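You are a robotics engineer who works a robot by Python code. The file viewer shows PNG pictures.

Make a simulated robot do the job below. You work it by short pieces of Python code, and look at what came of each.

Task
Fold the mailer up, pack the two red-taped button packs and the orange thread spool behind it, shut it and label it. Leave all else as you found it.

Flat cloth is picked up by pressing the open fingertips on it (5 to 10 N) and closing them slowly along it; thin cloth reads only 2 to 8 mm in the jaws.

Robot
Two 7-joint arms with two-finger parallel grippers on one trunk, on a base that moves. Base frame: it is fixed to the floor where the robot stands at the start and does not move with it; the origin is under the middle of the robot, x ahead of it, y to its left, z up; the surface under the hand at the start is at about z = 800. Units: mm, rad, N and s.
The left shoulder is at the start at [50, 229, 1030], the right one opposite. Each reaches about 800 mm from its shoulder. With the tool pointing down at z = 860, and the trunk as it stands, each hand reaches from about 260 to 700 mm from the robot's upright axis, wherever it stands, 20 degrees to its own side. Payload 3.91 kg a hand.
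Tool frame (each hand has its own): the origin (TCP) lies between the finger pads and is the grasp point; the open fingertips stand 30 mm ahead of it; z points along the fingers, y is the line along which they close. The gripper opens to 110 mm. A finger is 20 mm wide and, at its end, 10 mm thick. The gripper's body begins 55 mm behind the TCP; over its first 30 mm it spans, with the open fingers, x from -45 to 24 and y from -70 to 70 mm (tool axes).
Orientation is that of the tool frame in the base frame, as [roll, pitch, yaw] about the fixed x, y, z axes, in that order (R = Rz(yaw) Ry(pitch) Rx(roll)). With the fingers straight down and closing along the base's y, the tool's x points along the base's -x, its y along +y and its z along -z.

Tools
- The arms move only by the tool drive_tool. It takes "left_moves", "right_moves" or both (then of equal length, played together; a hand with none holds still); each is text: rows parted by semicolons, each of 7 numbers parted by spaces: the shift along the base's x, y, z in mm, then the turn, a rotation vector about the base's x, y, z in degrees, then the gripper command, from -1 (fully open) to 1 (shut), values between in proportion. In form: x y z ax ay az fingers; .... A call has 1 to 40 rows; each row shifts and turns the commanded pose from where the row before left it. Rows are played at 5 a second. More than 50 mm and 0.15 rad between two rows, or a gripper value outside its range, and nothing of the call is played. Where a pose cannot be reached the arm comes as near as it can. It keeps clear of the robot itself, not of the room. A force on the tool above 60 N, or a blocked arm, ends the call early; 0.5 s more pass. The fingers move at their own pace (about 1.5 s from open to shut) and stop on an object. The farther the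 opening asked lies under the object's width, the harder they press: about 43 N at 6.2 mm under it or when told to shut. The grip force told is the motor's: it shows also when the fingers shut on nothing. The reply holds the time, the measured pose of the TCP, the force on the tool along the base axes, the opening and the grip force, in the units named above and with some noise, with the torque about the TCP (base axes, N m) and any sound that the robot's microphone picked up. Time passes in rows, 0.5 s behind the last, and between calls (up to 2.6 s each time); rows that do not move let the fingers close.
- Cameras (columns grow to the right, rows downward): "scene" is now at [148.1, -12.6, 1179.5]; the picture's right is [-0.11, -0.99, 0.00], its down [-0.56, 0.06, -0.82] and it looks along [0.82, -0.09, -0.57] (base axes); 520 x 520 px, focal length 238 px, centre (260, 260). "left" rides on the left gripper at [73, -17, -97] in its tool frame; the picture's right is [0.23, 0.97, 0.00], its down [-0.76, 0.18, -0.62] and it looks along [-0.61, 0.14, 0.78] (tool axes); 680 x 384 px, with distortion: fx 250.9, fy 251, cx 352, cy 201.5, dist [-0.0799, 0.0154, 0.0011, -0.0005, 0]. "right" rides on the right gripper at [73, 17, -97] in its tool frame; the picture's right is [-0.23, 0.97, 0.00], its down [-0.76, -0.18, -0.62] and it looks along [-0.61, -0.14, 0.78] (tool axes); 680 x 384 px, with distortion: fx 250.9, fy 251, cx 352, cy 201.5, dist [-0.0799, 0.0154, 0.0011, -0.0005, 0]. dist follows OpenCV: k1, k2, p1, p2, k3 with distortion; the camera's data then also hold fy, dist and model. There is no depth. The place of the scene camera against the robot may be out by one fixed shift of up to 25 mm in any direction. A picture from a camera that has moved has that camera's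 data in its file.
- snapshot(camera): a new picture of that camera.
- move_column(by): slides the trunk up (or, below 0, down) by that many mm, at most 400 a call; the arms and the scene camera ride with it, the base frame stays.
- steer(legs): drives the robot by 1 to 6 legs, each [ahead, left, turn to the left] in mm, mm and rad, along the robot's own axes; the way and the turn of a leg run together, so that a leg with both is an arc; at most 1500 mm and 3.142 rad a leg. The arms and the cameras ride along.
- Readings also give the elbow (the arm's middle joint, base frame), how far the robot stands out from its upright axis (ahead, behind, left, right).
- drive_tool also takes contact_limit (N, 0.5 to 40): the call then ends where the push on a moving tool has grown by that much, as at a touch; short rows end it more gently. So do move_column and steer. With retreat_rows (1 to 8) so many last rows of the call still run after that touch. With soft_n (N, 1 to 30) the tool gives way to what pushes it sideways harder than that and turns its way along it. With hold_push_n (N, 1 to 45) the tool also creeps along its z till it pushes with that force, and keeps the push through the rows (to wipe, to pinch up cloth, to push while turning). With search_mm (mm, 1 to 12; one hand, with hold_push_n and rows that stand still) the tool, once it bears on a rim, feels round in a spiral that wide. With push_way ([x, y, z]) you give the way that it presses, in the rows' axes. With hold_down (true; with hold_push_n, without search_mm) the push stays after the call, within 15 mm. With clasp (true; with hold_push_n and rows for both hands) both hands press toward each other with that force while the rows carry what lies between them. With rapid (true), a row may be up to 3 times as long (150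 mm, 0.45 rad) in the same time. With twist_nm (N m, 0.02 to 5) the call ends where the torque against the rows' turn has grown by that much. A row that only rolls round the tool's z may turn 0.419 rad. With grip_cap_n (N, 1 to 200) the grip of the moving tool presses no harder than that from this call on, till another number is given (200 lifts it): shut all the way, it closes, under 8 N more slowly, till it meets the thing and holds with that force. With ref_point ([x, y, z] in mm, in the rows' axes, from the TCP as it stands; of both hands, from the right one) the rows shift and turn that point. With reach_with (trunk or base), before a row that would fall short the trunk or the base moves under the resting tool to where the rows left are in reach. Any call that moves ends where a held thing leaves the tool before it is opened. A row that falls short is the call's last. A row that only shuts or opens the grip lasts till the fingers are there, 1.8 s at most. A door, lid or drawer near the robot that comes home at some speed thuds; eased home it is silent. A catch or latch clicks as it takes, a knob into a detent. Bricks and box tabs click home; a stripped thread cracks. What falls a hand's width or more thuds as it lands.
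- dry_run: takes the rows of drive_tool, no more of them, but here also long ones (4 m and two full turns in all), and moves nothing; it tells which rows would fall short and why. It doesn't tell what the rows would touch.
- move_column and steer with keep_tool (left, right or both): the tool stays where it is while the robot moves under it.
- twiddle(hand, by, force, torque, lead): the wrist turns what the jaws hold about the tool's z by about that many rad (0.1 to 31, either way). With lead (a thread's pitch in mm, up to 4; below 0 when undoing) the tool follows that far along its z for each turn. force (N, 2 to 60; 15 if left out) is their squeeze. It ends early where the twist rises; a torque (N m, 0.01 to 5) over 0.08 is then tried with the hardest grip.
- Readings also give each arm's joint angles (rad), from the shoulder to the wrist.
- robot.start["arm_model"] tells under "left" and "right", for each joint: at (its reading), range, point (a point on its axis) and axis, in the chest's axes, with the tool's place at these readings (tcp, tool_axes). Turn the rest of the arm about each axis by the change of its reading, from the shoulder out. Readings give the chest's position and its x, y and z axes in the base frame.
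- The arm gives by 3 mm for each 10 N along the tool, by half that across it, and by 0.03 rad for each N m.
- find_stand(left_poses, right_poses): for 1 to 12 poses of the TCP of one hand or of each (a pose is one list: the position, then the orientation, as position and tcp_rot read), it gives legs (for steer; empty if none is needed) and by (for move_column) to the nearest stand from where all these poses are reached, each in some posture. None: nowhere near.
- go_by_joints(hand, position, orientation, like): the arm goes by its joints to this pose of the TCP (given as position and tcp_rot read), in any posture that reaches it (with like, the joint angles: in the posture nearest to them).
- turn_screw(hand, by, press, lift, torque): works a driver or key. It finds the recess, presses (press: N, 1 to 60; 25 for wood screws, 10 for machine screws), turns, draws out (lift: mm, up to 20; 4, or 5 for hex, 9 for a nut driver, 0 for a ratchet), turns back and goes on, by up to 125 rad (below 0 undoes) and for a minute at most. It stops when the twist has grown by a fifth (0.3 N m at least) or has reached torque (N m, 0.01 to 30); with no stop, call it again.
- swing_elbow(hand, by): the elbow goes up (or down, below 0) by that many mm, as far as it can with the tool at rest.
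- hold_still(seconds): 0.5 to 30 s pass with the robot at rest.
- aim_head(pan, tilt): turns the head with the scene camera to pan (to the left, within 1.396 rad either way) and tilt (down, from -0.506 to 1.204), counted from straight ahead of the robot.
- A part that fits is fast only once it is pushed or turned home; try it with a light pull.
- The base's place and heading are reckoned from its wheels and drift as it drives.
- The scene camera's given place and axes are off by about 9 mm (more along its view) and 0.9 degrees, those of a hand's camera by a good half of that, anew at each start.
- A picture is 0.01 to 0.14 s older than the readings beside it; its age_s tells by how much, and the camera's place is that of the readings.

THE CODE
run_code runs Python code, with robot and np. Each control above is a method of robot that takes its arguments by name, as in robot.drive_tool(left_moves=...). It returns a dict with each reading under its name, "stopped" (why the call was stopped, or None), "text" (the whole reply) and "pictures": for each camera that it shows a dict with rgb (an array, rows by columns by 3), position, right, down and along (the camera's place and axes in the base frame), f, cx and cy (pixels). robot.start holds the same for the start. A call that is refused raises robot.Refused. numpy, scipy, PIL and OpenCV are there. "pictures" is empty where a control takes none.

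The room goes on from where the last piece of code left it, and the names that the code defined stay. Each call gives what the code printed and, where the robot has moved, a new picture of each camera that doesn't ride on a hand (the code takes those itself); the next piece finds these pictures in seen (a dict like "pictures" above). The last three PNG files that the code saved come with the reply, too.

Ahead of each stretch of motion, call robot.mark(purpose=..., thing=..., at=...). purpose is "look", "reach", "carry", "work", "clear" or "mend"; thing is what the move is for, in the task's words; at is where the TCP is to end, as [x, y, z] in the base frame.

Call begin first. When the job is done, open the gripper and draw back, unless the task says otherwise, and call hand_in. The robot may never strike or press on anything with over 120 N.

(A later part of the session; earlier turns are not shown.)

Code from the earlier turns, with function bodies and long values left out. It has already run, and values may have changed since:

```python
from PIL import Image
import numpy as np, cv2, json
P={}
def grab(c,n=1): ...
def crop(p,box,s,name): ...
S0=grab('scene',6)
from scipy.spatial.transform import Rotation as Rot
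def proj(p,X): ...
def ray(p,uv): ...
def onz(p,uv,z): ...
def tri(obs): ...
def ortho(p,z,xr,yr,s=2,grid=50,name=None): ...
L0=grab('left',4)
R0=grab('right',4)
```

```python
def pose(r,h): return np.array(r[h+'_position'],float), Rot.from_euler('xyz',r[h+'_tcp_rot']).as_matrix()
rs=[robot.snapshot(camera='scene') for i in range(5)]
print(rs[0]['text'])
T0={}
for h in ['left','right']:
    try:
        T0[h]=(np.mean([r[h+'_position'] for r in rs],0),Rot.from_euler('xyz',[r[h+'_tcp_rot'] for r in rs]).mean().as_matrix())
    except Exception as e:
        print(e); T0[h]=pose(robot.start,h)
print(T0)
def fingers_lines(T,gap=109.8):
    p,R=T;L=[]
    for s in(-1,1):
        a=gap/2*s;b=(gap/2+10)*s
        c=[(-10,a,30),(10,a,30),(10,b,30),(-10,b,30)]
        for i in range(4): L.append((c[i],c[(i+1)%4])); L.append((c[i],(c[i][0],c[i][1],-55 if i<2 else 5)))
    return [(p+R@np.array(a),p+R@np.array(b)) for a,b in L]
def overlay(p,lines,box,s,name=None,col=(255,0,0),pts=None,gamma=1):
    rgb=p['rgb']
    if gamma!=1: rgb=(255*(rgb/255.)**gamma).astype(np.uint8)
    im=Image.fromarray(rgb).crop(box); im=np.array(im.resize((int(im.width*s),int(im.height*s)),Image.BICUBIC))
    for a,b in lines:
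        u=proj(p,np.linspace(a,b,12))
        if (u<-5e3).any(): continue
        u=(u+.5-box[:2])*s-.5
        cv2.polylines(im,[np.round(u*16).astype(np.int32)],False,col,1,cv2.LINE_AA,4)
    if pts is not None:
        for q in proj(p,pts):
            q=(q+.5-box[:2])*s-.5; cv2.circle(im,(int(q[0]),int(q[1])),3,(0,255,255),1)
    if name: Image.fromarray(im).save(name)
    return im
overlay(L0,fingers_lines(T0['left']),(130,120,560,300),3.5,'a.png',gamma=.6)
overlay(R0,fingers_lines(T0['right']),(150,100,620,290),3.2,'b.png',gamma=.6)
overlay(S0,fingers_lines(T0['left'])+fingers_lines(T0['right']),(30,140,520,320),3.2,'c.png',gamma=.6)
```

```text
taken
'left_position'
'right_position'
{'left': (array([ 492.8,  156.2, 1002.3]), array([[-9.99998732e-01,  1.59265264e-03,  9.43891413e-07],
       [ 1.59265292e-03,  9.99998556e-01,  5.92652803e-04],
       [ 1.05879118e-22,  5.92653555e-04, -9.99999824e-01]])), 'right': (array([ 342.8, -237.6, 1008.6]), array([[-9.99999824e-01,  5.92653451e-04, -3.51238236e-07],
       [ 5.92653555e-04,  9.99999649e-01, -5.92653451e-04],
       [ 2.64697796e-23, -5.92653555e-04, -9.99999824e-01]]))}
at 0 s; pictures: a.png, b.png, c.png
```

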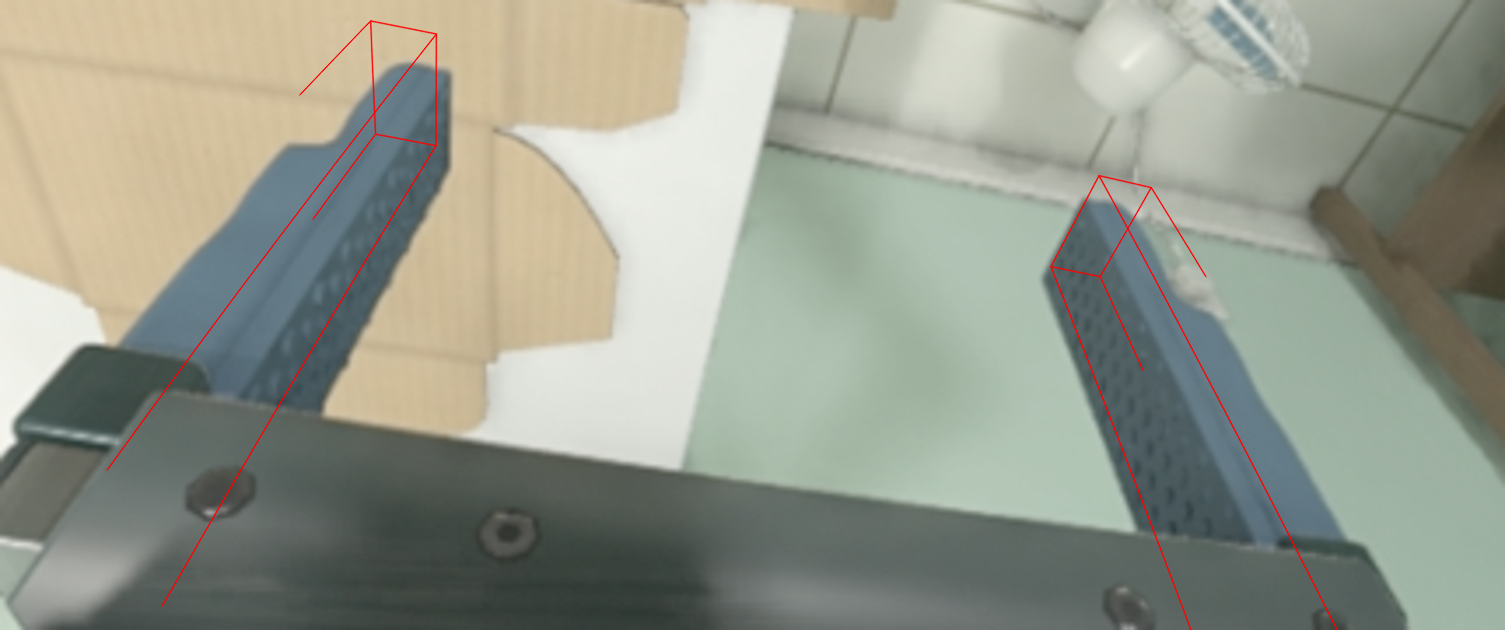

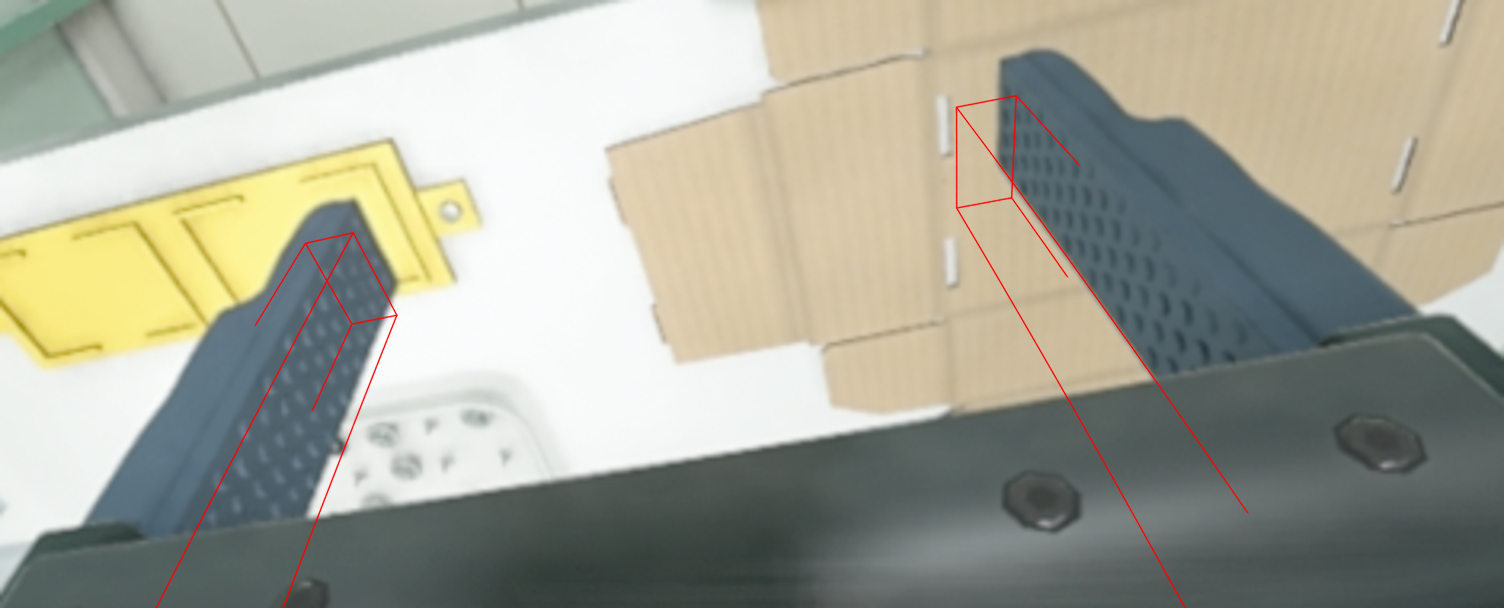

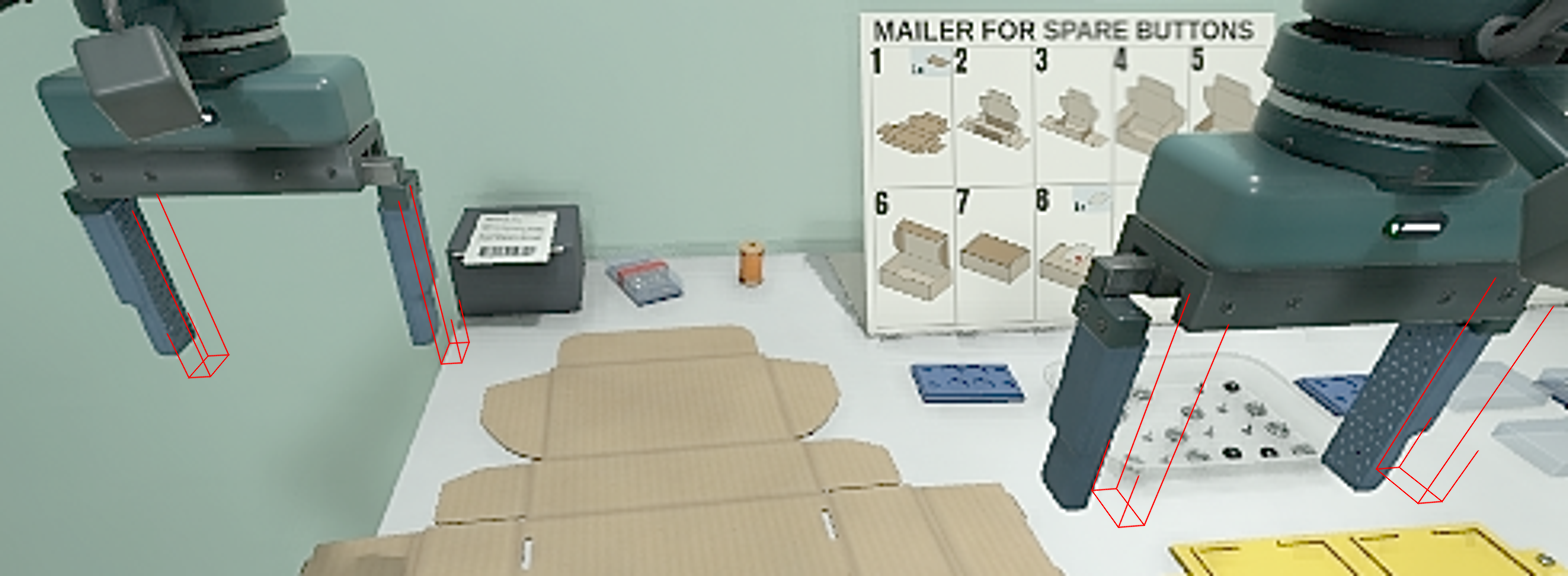

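```python
from scipy.optimize import least_squares
def corr(p,q):
    # q: shift (camera axes) and small rotation (camera axes)
    p=dict(p);A=np.stack([p['right'],p['down'],p['along']],1)
    U,_,Vt=np.linalg.svd(A);A=U@Vt
    p['position']=p['position']+A@q[:3];A=A@Rot.from_rotvec(q[3:6]).as_matrix()
    p['right'],p['down'],p['along']=A.T;return p
def o2px(p,c,r): return proj(p,[1050-r/2,350-c/2,802])[0]
def c2px(X,Y,org,s): return (np.array([X,Y])+.5)/s-.5+org
F={'lrs':dict(S=(522,1072),L=(559,1087),R=(559,1118)),'lfs':dict(S=(529,1213),R=(564,1257)),
'rrs':dict(S=(932,1060),L=(959,1069),R=(964,1101)),'rfs':dict(S=(937,1201),R=(969,1240)),
'rre':dict(S=(1054,905),L=(1084,913),R=(1089,944)),'lre':dict(S=(383,918),L=(425,944),R=(425,972)),
'rir':dict(S=(1201,1005),R=(1237,1038)),'rif':dict(S=(1210,1247),R=(1245,1281)),
'lir':dict(S=(241,1027),L=(289,1049)),'lif':dict(S=(252,1275),L=(299,1286)),
'notch':dict(S=(741,1379),R=(774,1416)),'rw':dict(S=(1013,662),L=(1042,675)),'lw':dict(S=(405,673),L=(447,705)),
'rfe':dict(S=(1074,1352),R=(1106,1391))}
C0=dict(S=S0,L=L0,R=R0)
obsF=[(k,c,o2px(C0[c],*v)) for k,d in F.items() for c,v in d.items()]
names=list(F)
scr={('L','left'):[c2px(*a,(0,0),2) for a in [(386,521),(550,544),(905,589),(1024,601)]],
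('R','right'):[c2px(*a,(0,0),2) for a in [(338,597),(487,580),(951,512),(1162,477)]],
('S','left'):[c2px(*a,(30,140),3.2) for a in [(333,174),(279,175),(151,176),(97,177)]],
('S','right'):[c2px(*a,(30,140),3.2) for a in [(1508,294),(1446,297),(1292,304),(1227,307)]]}
tips=[('L','left',1,-1,c2px(451,72,(130,120),3.5)),('L','left',-1,-1,c2px(450,165,(130,120),3.5)),('L','left',1,1,c2px(1086,200,(130,120),3.5)),('L','left',-1,1,c2px(1043,277,(130,120),3.5)),
('R','right',1,-1,c2px(354,202,(150,100),3.2)),('R','right',-1,-1,c2px(396,285,(150,100),3.2)),('R','right',1,1,c2px(1002,60,(150,100),3.2)),('R','right',-1,1,c2px(999,165,(150,100),3.2)),
('S','left',-1,1,c2px(196,337,(30,140),3.2)),('S','left',1,1,c2px(181,354,(30,140),3.2)),('S','right',1,1,c2px(1086,508,(30,140),3.2)),('S','right',-1,-1,c2px(1322,462,(30,140),3.2)),('S','right',1,-1,c2px(1357,490,(30,140),3.2))]
def res(x):
    q=dict(S=x[:6],L=x[6:12],R=x[12:18]);C={c:corr(C0[c],q[c]) for c in q}
    z=x[18];xs,y1,y2,zs,hw=x[19:24];Pn=x[24:].reshape(-1,2);r=[]
    for k,c,u in obsF: r+=list((proj(C[c],[*Pn[names.index(k)],z])[0]-u)/.5)
    for (c,h),us in scr.items():
        for y,u in zip([-y1,-y2,y2,y1],us): r+=list((proj(C[c],T0[h][0]+T0[h][1]@[xs,y,zs])[0]-u)/(.7 if c=='S' else 1))
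    for c,h,sx,sy,u in tips: r+=list((proj(C[c],T0[h][0]+T0[h][1]@[sx*hw,sy*54.9,30])[0]-u)/1.2)
    r+=list(x[:3]/15)+list(x[3:6]/.012)+list(x[6:9]/4)+list(x[9:12]/.007)+list(x[12:15]/4)+list(x[15:18]/.007)+[(z-802)/10,(hw-10)/1]
    return np.array(r)
x0=np.r_[np.zeros(18),802,20,50,30,-62,10,np.array([[1050-F[k]['S'][1]/2,350-F[k]['S'][0]/2] for k in names]).ravel()]
sol=least_squares(res,x0,loss='soft_l1',x_scale='jac');x=sol.x
np.set_printoptions(precision=3,suppress=True,linewidth=160)
print(x[:18].reshape(3,6),x[18:24],np.sqrt(np.mean(res(x)**2)))
cov=np.linalg.inv(sol.jac.T@sol.jac);print(np.sqrt(np.diag(cov))[:28])
print(np.round(res(x),1))
for k,pn in zip(names,x[24:].reshape(-1,2)): print(k,pn)
Q=dict(scene=x[:6],left=x[6:12],right=x[12:18])
ZB=x[18]
ortho(corr(S0,Q['scene']),ZB,(280,1050),(-300,350),2,name='a.png')
a=ortho(corr(L0,Q['left']),ZB,(300,820),(-300,250),2.5,name='b.png');b=ortho(corr(R0,Q['right']),ZB,(300,820),(-300,250),2.5,name='c.png')
```

```text
[[12.182  6.822 -3.903 -0.003  0.013 -0.014]
 [-1.254 -3.547 -6.657 -0.003  0.006  0.006]
 [-4.446  5.421  9.444 -0.001  0.006  0.003]] [796.827  21.777  46.036  25.272 -61.515   9.202] 0.5436942822604454
[1.459 1.265 0.683 0.004 0.003 0.001 0.327 0.69  0.679 0.004 0.002 0.002 0.249 0.565 0.636 0.003 0.002 0.002 1.455 0.569 0.384 0.232 0.619 0.298 1.3   0.666
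 1.255 0.881]
[ 0.4  0.   0.6  0.1 -0.4 -0.2 -0.3  0.3 -0.2  0.1 -0.3  0.5 -0.6  0.1  0.6  0.3  0.2  0.3  0.2  0.2  0.6  0.2 -0.1 -0.   0.5  0.3  0.1  0.5  0.2  0.4 -0.3
 -0.4  0.2 -0.2  0.1 -0.1 -0.1 -0.  -0.  -0.   0.1 -0.   0.1 -0.   0.4 -0.1  0.3 -0.   0.7 -1.   0.4 -0.4  0.2 -0.   0.1 -0.   0.3 -0.3  0.2 -0.1  0.2  1.2
  0.2  0.6 -0.5 -0.5  0.2  0.3  0.2 -0.1 -0.3 -0.  -0.1 -0.1 -0.2 -0.3  0.   0.6  0.   0.1 -0.8 -0.2  0.1 -0.3 -0.3  0.2 -0.4  0.1 -1.   0.8 -0.5  0.5  0.1
 -0.   0.2 -0.2  0.2 -0.3  0.2  0.5 -0.4 -0.1 -0.1  0.4  0.2 -0.8  0.4 -0.8 -0.6  0.3 -0.7 -0.5 -0.3 -1.3 -1.  -0.7  1.2 -0.7  0.2 -1.1  0.1 -0.5  0.8  0.5
 -0.3 -0.2  1.1 -1.2 -0.3 -0.9 -1.7 -0.4  0.8  0.9 -1.1  1.4  2.4 -0.1  0.8  0.4 -0.5 -0.8]
lrs [502.287  68.773]
lfs [432.238  66.279]
rrs [ 510.885 -135.457]
rfs [ 440.616 -138.468]
rre [ 589.897 -198.39 ]
lre [576.338 137.223]
rir [ 541.745 -273.124]
rif [ 419.571 -277.397]
lir [522.384 207.199]
lif [400.334 202.265]
notch [351.669 -40.103]
rw [ 711.284 -177.303]
lw [698.672 125.781]
rfe [ 364.72  -207.597]
at 0 s; pictures: a.png, b.png, c.png
```

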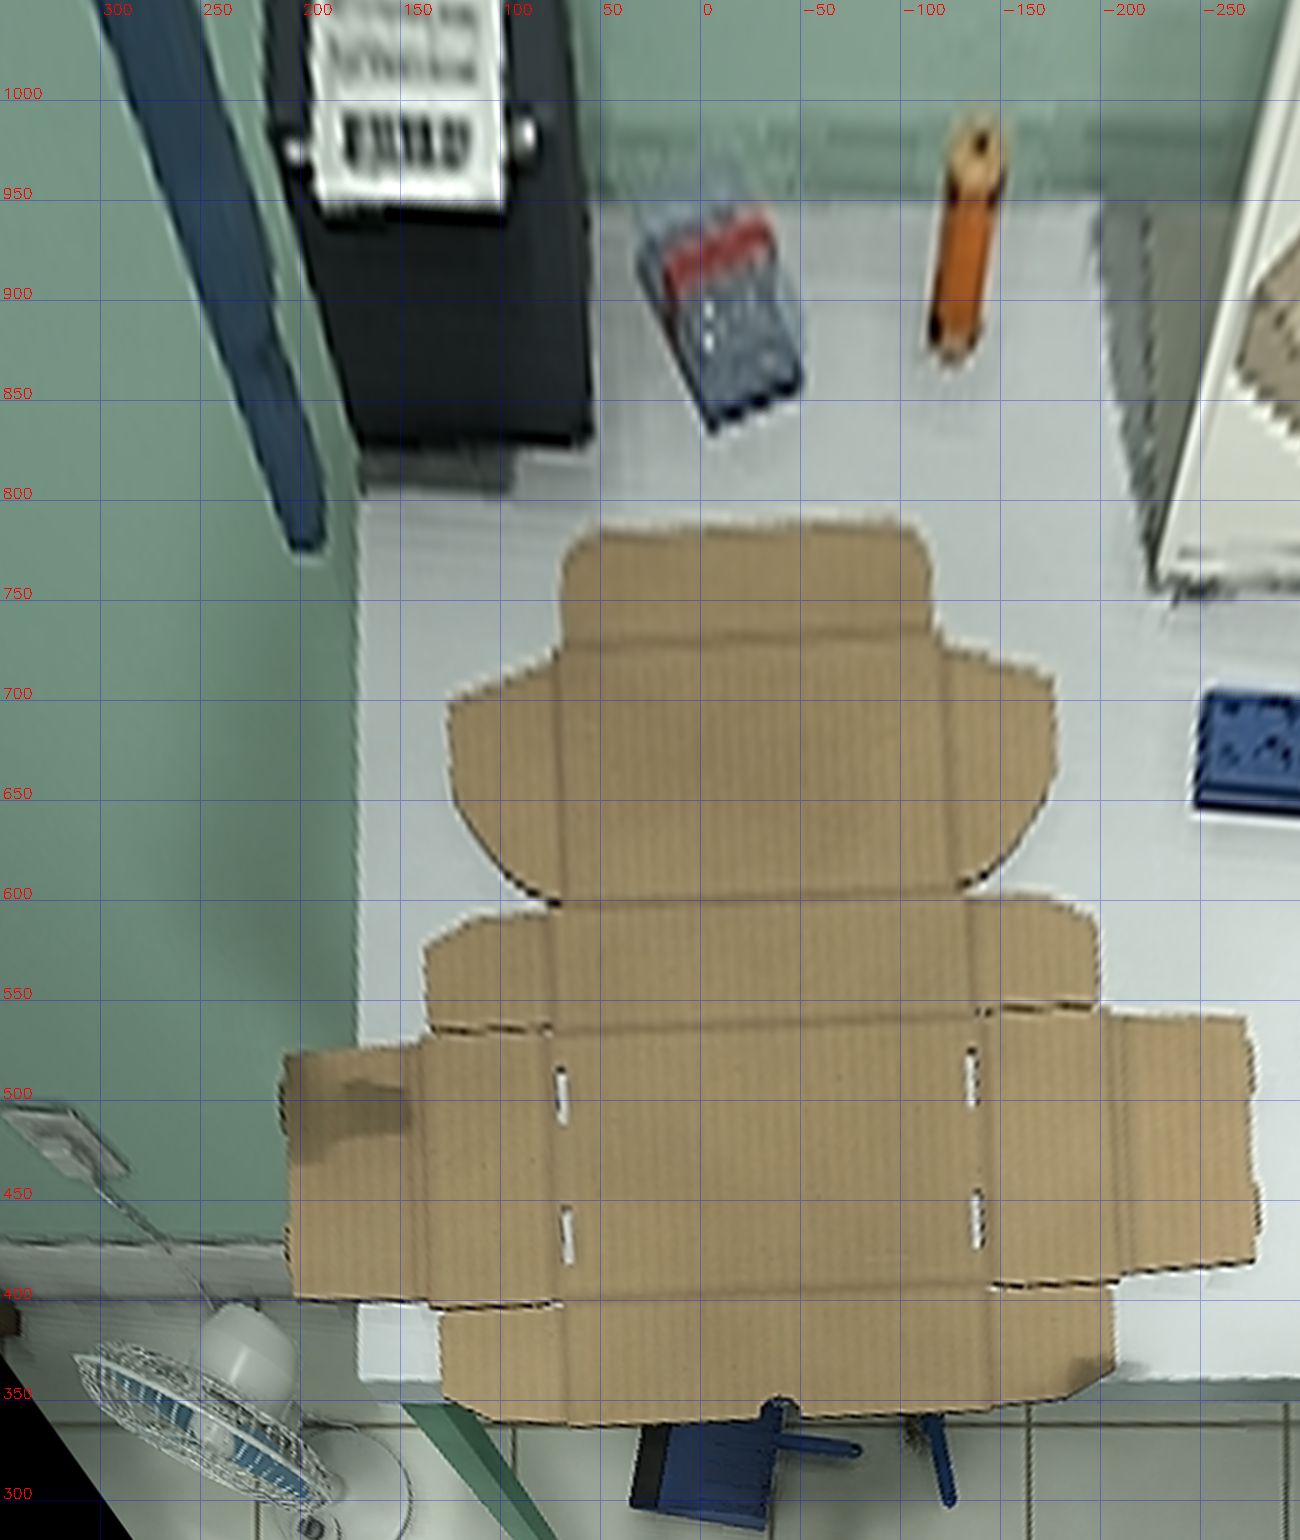

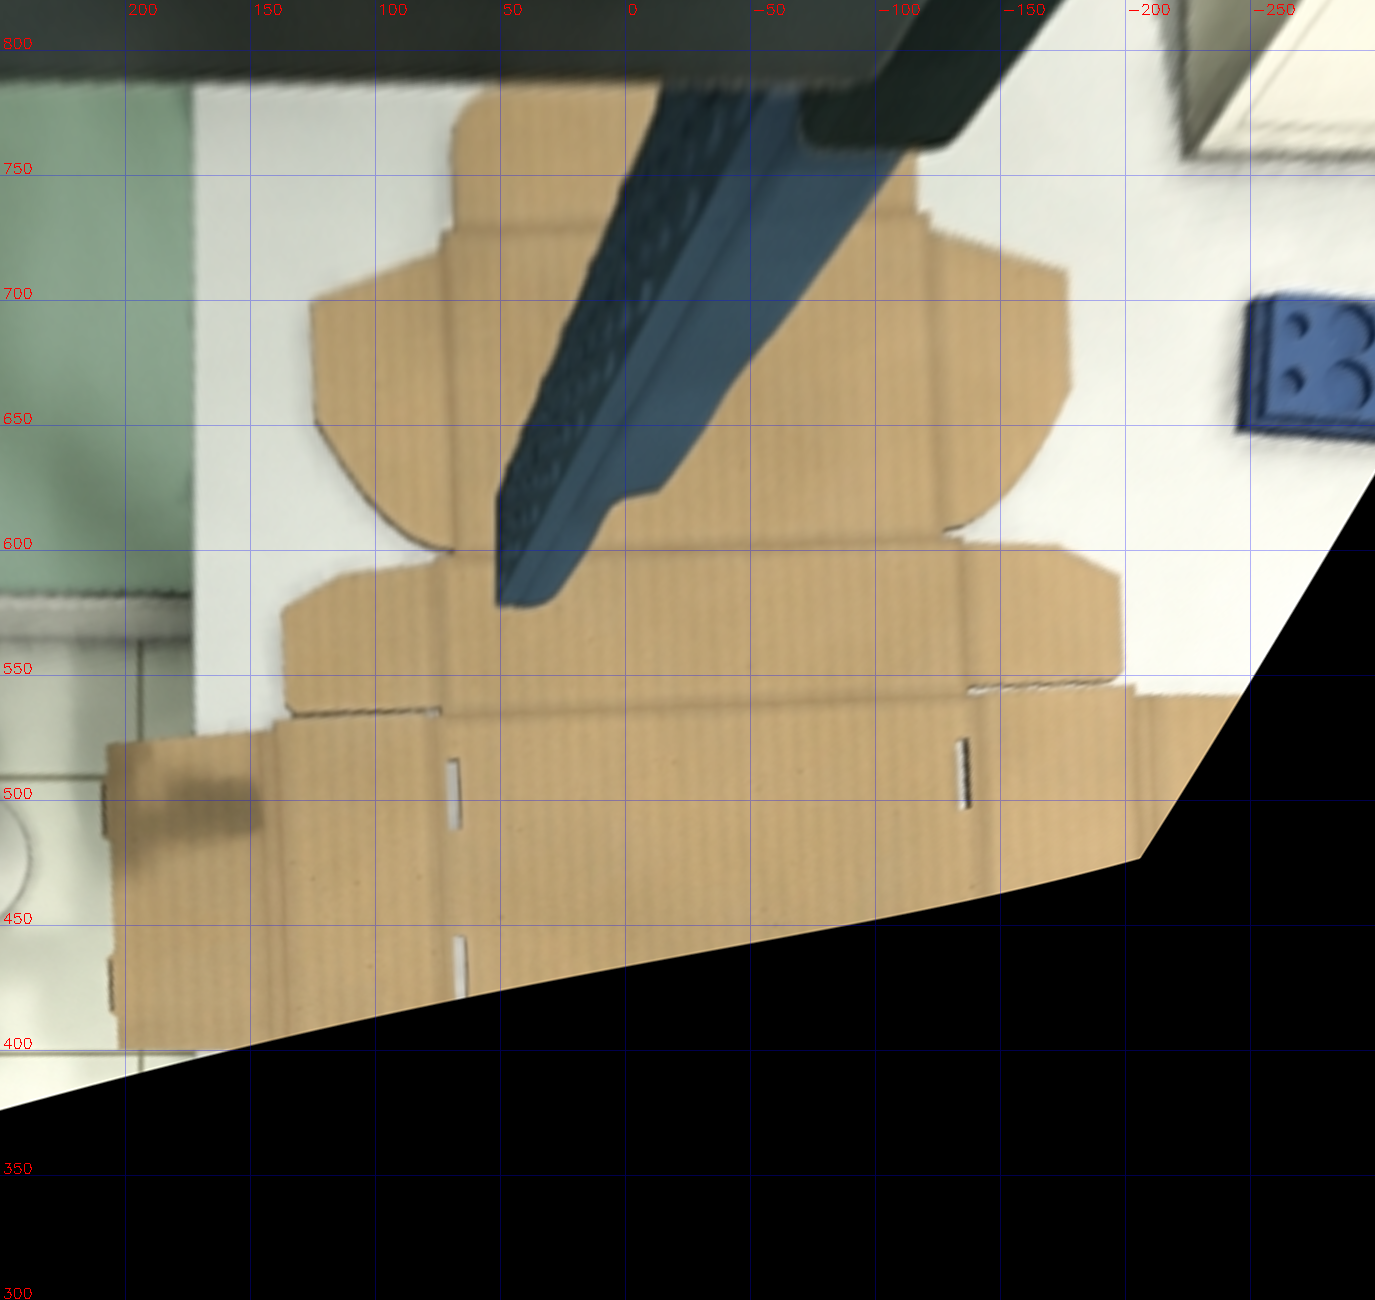

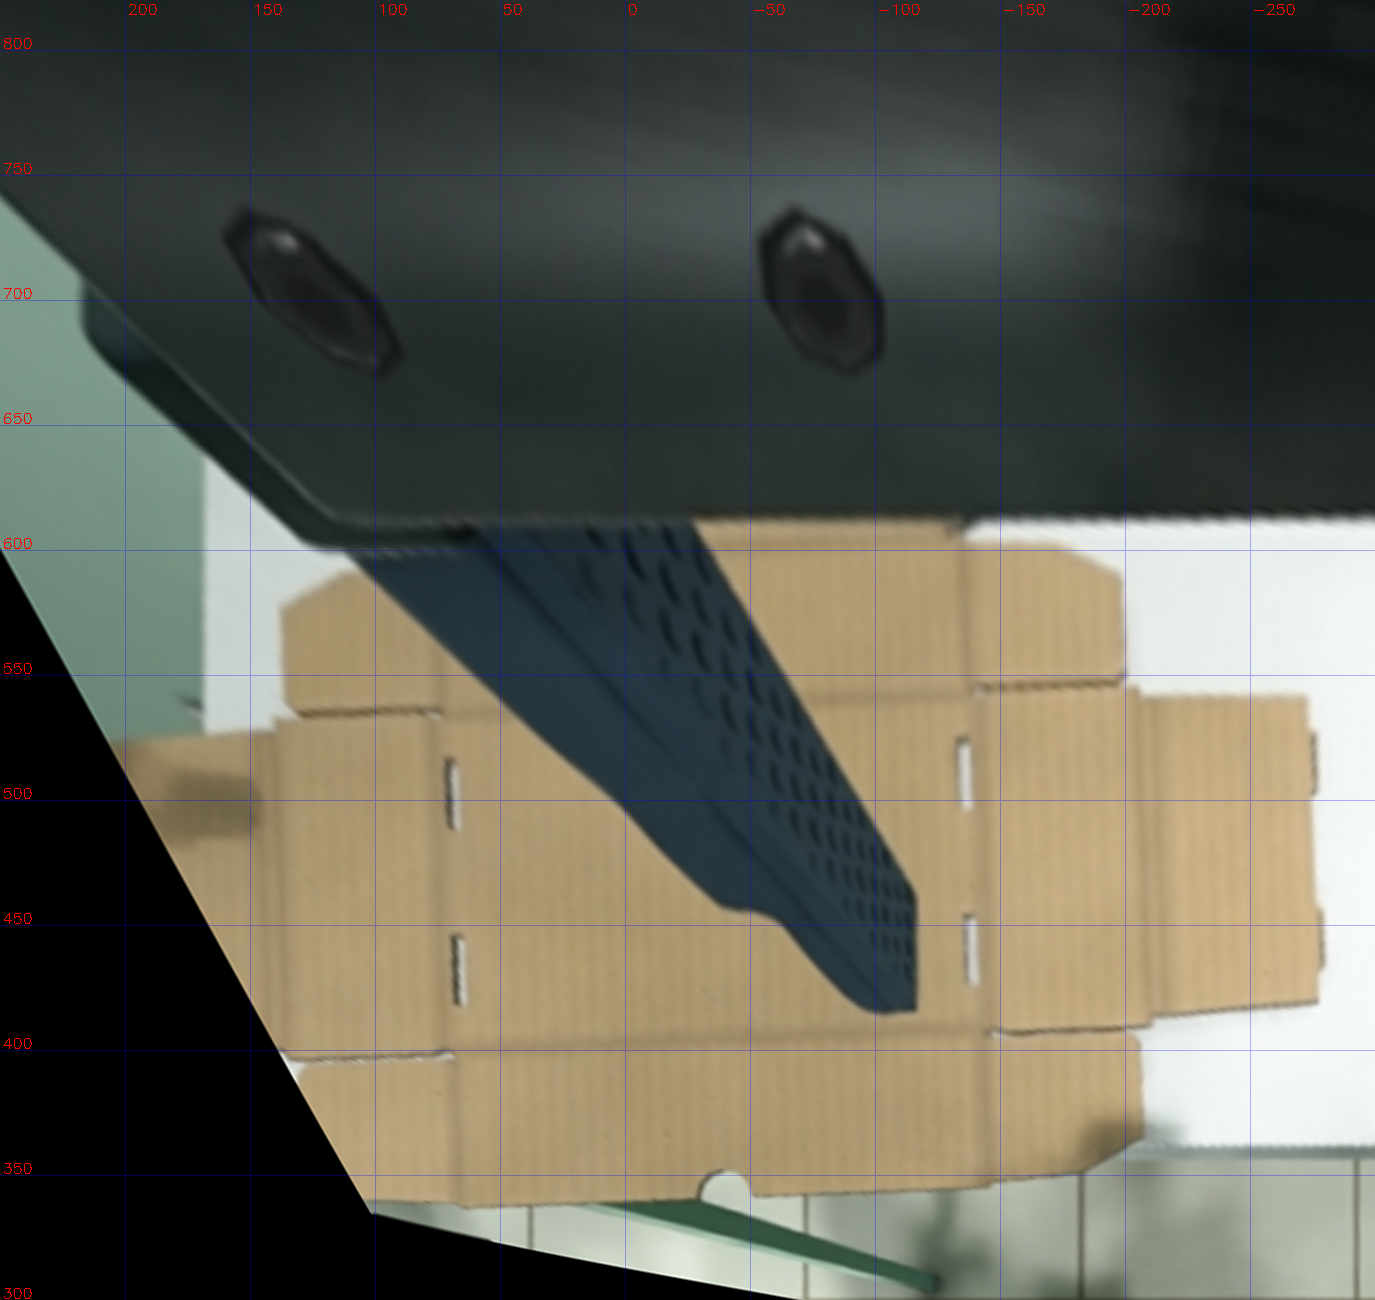

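```python
src=r'''
import numpy as np, cv2
from PIL import Image
from scipy.spatial.transform import Rotation as Rot, Slerp
A_=np.array
def unit(v): v=A_(v,float); return v/np.linalg.norm(v)
def rv(ax,deg): return Rot.from_rotvec(unit(ax)*np.radians(deg)).as_matrix()
DOWN=np.diag([-1.,1,-1])
def ori(az,tilt,roll=0):
    # fingers lean so that they point towards azimuth az, tilt from straight down; roll = yaw of the upright hand before leaning
    a=np.radians(az); ax=[np.sin(a),-np.cos(a),0]
    return rv(ax,tilt)@rv([0,0,1],roll)@DOWN
def tcp(tip,R): return A_(tip,float)-30*R[:,2]
ST=dict(robot.start); GR={'left':-1.,'right':-1.}
def cur(h): return A_(ST[h+'_position'],float),Rot.from_euler('xyz',ST[h+'_tcp_rot']).as_matrix()
CMD={h:cur(h) for h in GR}
def upd(r):
    for k,v in r.items():
        if k not in('pictures','text'): ST[k]=v
    return r
def interp(a,b,n):
    s=Slerp([0,1],Rot.from_matrix([a[1],b[1]]))
    return [(a[0]+(b[0]-a[0])*t,s(t).as_matrix(),a[2]+(b[2]-a[2])*t) for t in np.arange(1,n+1)/n]
def ang(Ra,Rb): return np.degrees(Rot.from_matrix(Rb@Ra.T).magnitude())
def path(h,wps,step=35,astep=7.5,start=None):
    a=start or (*CMD[h],GR[h]);out=[]
    for w in wps:
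        b=(A_(w[0],float),w[1] if w[1] is not None else a[1],w[2] if len(w)>2 and w[2] is not None else a[2])
        st=w[3] if len(w)>3 else step
        n=max(1,int(np.ceil(max(np.linalg.norm(b[0]-a[0])/st,ang(a[1],b[1])/astep)-1e-6)))
        out+=interp(a,b,n);a=b
    return out
def smooth(ps,start,it=2):
    P=A_([start]+[p[0] for p in ps])
    for _ in range(it): P[1:-1]=.25*P[:-2]+.5*P[1:-1]+.25*P[2:]
    return [(P[i+1],p[1],p[2]) for i,p in enumerate(ps)]
def rows(h,ps,start=None):
    p,R=start or CMD[h];o=[]
    for q,S,g in ps:
        o.append(' '.join('%.3f'%v for v in [*(q-p),*np.degrees(Rot.from_matrix(S@R.T).as_rotvec()),np.clip(g,-1,1)]));p,R=q,S
    return '; '.join(o)
def pad(l,r):
    if l and r:
        n=max(len(l),len(r)); l=l+[l[-1]]*(n-len(l)); r=r+[r[-1]]*(n-len(r))
    return l,r
def args(l,r):
    l,r=pad(l,r);k={}
    if l:k['left_moves']=rows('left',l)
    if r:k['right_moves']=rows('right',r)
    return k
def dry(l=None,r=None):
    t=robot.dry_run(**args(l,r))['text'];print(t);return t
def brief(r):
    print('t',r.get('time_s'),'stopped:',r['stopped'],'|',' / '.join(x for x in r['text'].split('\n') if not x.split(':')[0].startswith(('left_','right_','time_s','trunk travel','robot x','stands out','chest','head pan'))))
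    for h in GR:
        if h+'_position' in r:
            p,R=cur(h);print(' ',h,p,'err',np.round(p-CMD[h][0],1),'%.1fdeg'%ang(R,CMD[h][1]),'F',r[h+'_ft_force'],'gap',r[h+'_finger_gap'],r[h+'_gripper_force'],'q',r[h+'_joint angles'])
def go(l=None,r=None,**kw):
    res=upd(robot.drive_tool(**args(l,r),**kw))
    for h,ps in(('left',l),('right',r)):
        if ps:
            GR[h]=ps[-1][2]
            CMD[h]=(ps[-1][0],ps[-1][1])
    brief(res)
    for h,ps in(('left',l),('right',r)):
        if ps and (res['stopped'] or 'hold_push_n' in kw or 'soft_n' in kw): CMD[h]=cur(h)
    return res
def gapcmd(g): return 1-2*g/110
def cam(c,n=3): return corr(grab(c,n),Q[c])
# ---- arm model
AM=robot.start['arm_model']
def fk(h,q):
    m=AM[h];R=np.eye(3);t=np.zeros(3);pts=[];axs=[]
    for i in range(7):
        p=A_(m['point'][i]);a=unit(m['axis'][i]);pts.append(R@p+t);axs.append(R@a)
        Ri=Rot.from_rotvec(a*(q[i]-m['at'][i])).as_matrix();t=R@(p-Ri@p)+t;R=R@Ri
    return R@A_(m['tcp'])+t,R@A_(m['tool_axes']).T,A_(pts),A_(axs)
def ik(h,p,R,q0,chest=None,it=60):
    chest=A_(ST['chest position']) if chest is None else A_(chest)
    lo,hi=A_(AM[h]['range']).T;q=A_(q0,float);p=p-chest
    for _ in range(it):
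        x,S,pts,axs=fk(h,q);e=np.r_[(p-x)/300,Rot.from_matrix(R@S.T).as_rotvec()]
        if np.linalg.norm(e)<1e-3:break
        J=np.r_[np.cross(axs,x-pts).T/300,axs.T];W=np.ones(7)
        for k in range(3):
            Jw=J*W;dq=W*(Jw.T@np.linalg.solve(Jw@Jw.T+1e-3*np.eye(6),e))
            bad=((q<=lo+.011)&(dq<0))|((q>=hi-.011)&(dq>0))
            if not bad.any():break
            W[bad]=0
        q=np.clip(q+dq*min(1,.4/max(1e-9,abs(dq).max())),lo+.01,hi-.01)
    return q,np.linalg.norm(e[:3])*300,np.degrees(np.linalg.norm(e[3:])),pts[3]+chest
# ---- blank model: u back, v left, w up
BX=dict(c=A_([471.5,-34.7,ZB-1.5]),yaw=2.35)
def BR(): return rv([0,0,1],BX['yaw'])
def W(u,v,w): return BX['c']+BR()@A_([u,v,w],float)
def toB(X): return (A_(X)-BX['c'])@BR()
PAN={'base':(None,None,None,[(-67,-110.5),(67,-110.5),(67,110.5),(-67,110.5)]),
'front':('base',(-67,0),(0,1),[(-67,-106),(-67,106),(-130,106),(-130,-106)]),
'back':('base',(67,0),(0,-1),[(67,-106),(67,106),(130,106),(130,-106)]),
'lid':('back',(130,0),(0,-1),[(130,-97),(130,97),(260,97),(260,-97)]),
'tuck':('lid',(260,0),(0,-1),[(260,-93),(260,93),(300,93),(311,88),(316,76),(316,-76),(311,-88),(300,-93)])}
for s,n in((1,'L'),(-1,'R')):
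    m=lambda L:[(a,b*s) for a,b in L]
    PAN['fe'+n]=('front',(0,106*s),(s,0),m([(-70,106),(-70,168),(-112,168),(-127,144),(-129,106)]))
    PAN['be'+n]=('back',(0,106*s),(s,0),m([(70,106),(70,168),(112,168),(127,144),(129,106)]))
    PAN['side'+n]=('base',(0,110.5*s),(s,0),m([(-68,110.5),(68,110.5),(68,173.5),(-68,173.5)]))
    PAN['top'+n]=('side'+n,(0,173.5*s),(s,0),m([(-64,173.5),(64,173.5),(64,181),(-64,181)]))
    PAN['in'+n]=('top'+n,(0,181*s),(s,0),m([(-64,181),(64,181),(61,240),(48,240),(48,242.5),(23,242.5),(23,240),(-23,240),(-23,242.5),(-48,242.5),(-48,240),(-61,240)]))
    PAN['wing'+n]=('lid',(0,97*s),(s,0),m([(133,97),(135,106),(143,119),(162,136),(187,151.5),(234,151.5),(253,97)]))
AN={k:0. for k in PAN}
def pT(k,an):
    par,o,ax,_=PAN[k]
    if par is None: return BX.get('tilt',np.eye(3))@BR(),BX['c']
    R,t=pT(par,an);o=A_([*o,0.]);S=rv([*ax,0],an[k]);return R@S,t+R@(o-S@o)
def pP(k,uv,an,w=0):
    R,t=pT(k,an);uv=np.atleast_2d(A_(uv,float));return np.c_[uv,np.full(len(uv),w)]@R.T+t
def blines(an=None,ks=None):
    an={**AN,**(an or {})};L=[]
    for k in ks or PAN:
        P=pP(k,PAN[k][3],an);L+=[(P[i],P[(i+1)%len(P)]) for i in range(len(P))]
    return L
def _samp(poly,d=3):
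    poly=A_(poly,float);lo,hi=poly.min(0),poly.max(0);c=poly.astype(np.float32)
    g=[(a,b) for a in np.arange(lo[0],hi[0],d) for b in np.arange(lo[1],hi[1],d) if cv2.pointPolygonTest(c,(float(a),float(b)),False)>=0]
    for i in range(len(poly)):
        a,b=poly[i],poly[(i+1)%len(poly)];g+=list(np.linspace(a,b,int(np.linalg.norm(b-a)/1.5)+2))
    return A_(g)
SMP={k:_samp(PAN[k][3]) for k in PAN}
def hboxes(h,gap):
    g=gap/2;s=-1 if h=='left' else 1;B={}
    for t in(1,-1):
        n='+' if t>0 else '-'
        B['tip'+n]=((-10,10),sorted((t*g,t*(g+10))),(5,30));B['fin'+n]=((-10.5,10.5),sorted((t*g,t*(g+16))),(-48,5));B['car'+n]=((-13,13),sorted((t*g,t*(g+17))),(-60,-48))
    B['body']=((-45,24),(-64,64),(-100,-55));B['fl']=((-45,45),(-45,45),(-150,-100));B['wr']=((-55,55),(-55,55),(-245,-150));B['cam']=((45,102),(s*17-24,s*17+24),(-130,-78))
    return {k:A_(v,float) for k,v in B.items()}
def sdbox(X,b):
    q=np.abs(X-b.mean(1))-(b[:,1]-b[:,0])/2
    return np.linalg.norm(np.maximum(q,0),axis=1)+np.minimum(q.max(1),0)
def clear(h,p,R,g,an=None,ks=None,parts=None):
    an={**AN,**(an or {})};B=hboxes(h,(1-g)*55);o={}
    for k in ks or PAN:
        X=(pP(k,SMP[k],an)-p)@R
        d={n:sdbox(X,b).min()-1.5 for n,b in B.items() if parts is None or n[:3] in parts};n=min(d,key=d.get);o[k]=(round(d[n],1),n)
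    return o
def hpts(h,p,R,g,n=4):
    o=[]
    for b in hboxes(h,(1-g)*55).values():
        G=A_(np.meshgrid(*[np.linspace(*a,n) for a in b])).reshape(3,-1).T;o.append(G@R.T+p)
    return np.vstack(o)
TAB=A_([[361,955],[-1100,171],[ZB-33,ZB-3]])
def tclear(h,p,R,g): return round(sdbox(hpts(h,p,R,g,7),TAB).min(),1)
def hh(a,b):
    X=(hpts('left',*a,6)-b[0])@b[1];return round(min(sdbox(X,x).min() for x in hboxes('right',(1-b[2])*55).values()),1)
def near(o,lim=12): return {k:v for k,v in o.items() if v[0]<lim}
def hlines(h,p,R,g):
    L=[]
    for b in hboxes(h,(1-g)*55).values():
        c=A_(np.meshgrid(*b,indexing='ij')).reshape(3,-1).T@R.T+p
        L+=[(c[i],c[j]) for i in range(8) for j in range(i) if bin(i^j).count('1')==1]
    return L
def touch(h,tip,R,g,n,an,ks,back=60):
    # slide the hand along n (towards the panel) from outside until a finger touches
    p=tcp(tip,R)-n*back
    for _ in range(60):
        d=min(v[0] for v in clear(h,p,R,g,an,ks,parts=('tip','fin')).values())
        if d<.15:break
        p=p+n*min(d,20)
    return p
'''
open('lib.py','w').write(src);exec(src)
for h in GR:
    x_,S_,_,_=fk(h,ST[h+'_joint angles']);print(x_+ST['chest position'],cur(h)[0])
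Sc=corr(S0,Q['scene']);Lc=corr(L0,Q['left']);Rc=corr(R0,Q['right'])
overlay(Sc,blines()+hlines('left',*cur('left'),-1)+hlines('right',*cur('right'),-1),(0,10,520,410),3,'a.png',gamma=.7)
overlay(Rc,blines(),(320,0,680,250),4,'b.png')
for tilt in (0,15,30):
  R=ori(0,tilt,2.35);print('R hold',tilt,ik('right',tcp(W(0,-30,0),R),R,ST['right_joint angles']))
for az in (0,-20,-35,-50):
  R=ori(az,45,az);print('L front',az,ik('left',tcp([345,30,780],R),R,ST['left_joint angles']))
  dry(l=[(tcp([345,30,780],R),R,1)])
```

```text
[ 492.926  156.799 1002.455] [ 492.8  156.2 1002.3]
[ 342.272 -236.513 1008.894] [ 342.8 -237.6 1008.6]
R hold 0 (array([ 1.428,  0.407, -1.428,  1.598, -1.7  ,  1.66 , -2.007]), np.float64(0.001433405980473409), np.float64(0.00017871753239191682), array([ 339.353, -332.992,  991.19 ]))
R hold 15 (array([ 1.417,  0.475, -1.462,  1.838, -1.948,  1.584, -1.843]), np.float64(0.0027809173476246673), np.float64(0.00037850178236386494), array([ 331.187, -352.487,  988.518]))
R hold 30 (array([ 1.393,  0.512, -1.53 ,  2.029, -2.253,  1.563, -1.677]), np.float64(0.132567996982595), np.float64(0.04218547013105246), array([ 325.114, -363.017,  981.167]))
L front 0 (array([ 1.317,  0.252, -1.808,  2.39 , -2.642,  1.967, -1.107]), np.float64(0.010539060651055485), np.float64(0.004668156019950847), array([343.511, 287.815, 948.753]))
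every row is in reach
L front -20 (array([ 1.202,  0.505, -1.731,  2.503, -2.821,  1.679, -1.551]), np.float64(0.18131510991632963), np.float64(0.011458287419956706), array([310.227, 362.18 , 925.748]))
every row is in reach
L front -35 (array([ 1.121,  0.689, -1.624,  2.503, -2.782,  1.366, -1.898]), np.float64(7.137482405819761), np.float64(0.3013220801024058), array([275.763, 411.127, 919.208]))
left hand would fall short: row 1 (row 1: joint 4 at its end (1 is at the shoulder); short by 24.0 mm and 0.087 rad; the last pose is in reach with the trunk moved by 50.0 mm; with reach_with the robot looks for a place from which the rows are in reach)
L front -50 (array([ 0.982,  0.847, -1.431,  2.496, -2.599,  1.109, -2.32 ]), np.float64(0.0005198981952571928), np.float64(9.11946069099776e-05), array([234.037, 448.569, 909.91 ]))
every row is in reach
at 0 s; pictures: scene, a.png, b.png
```

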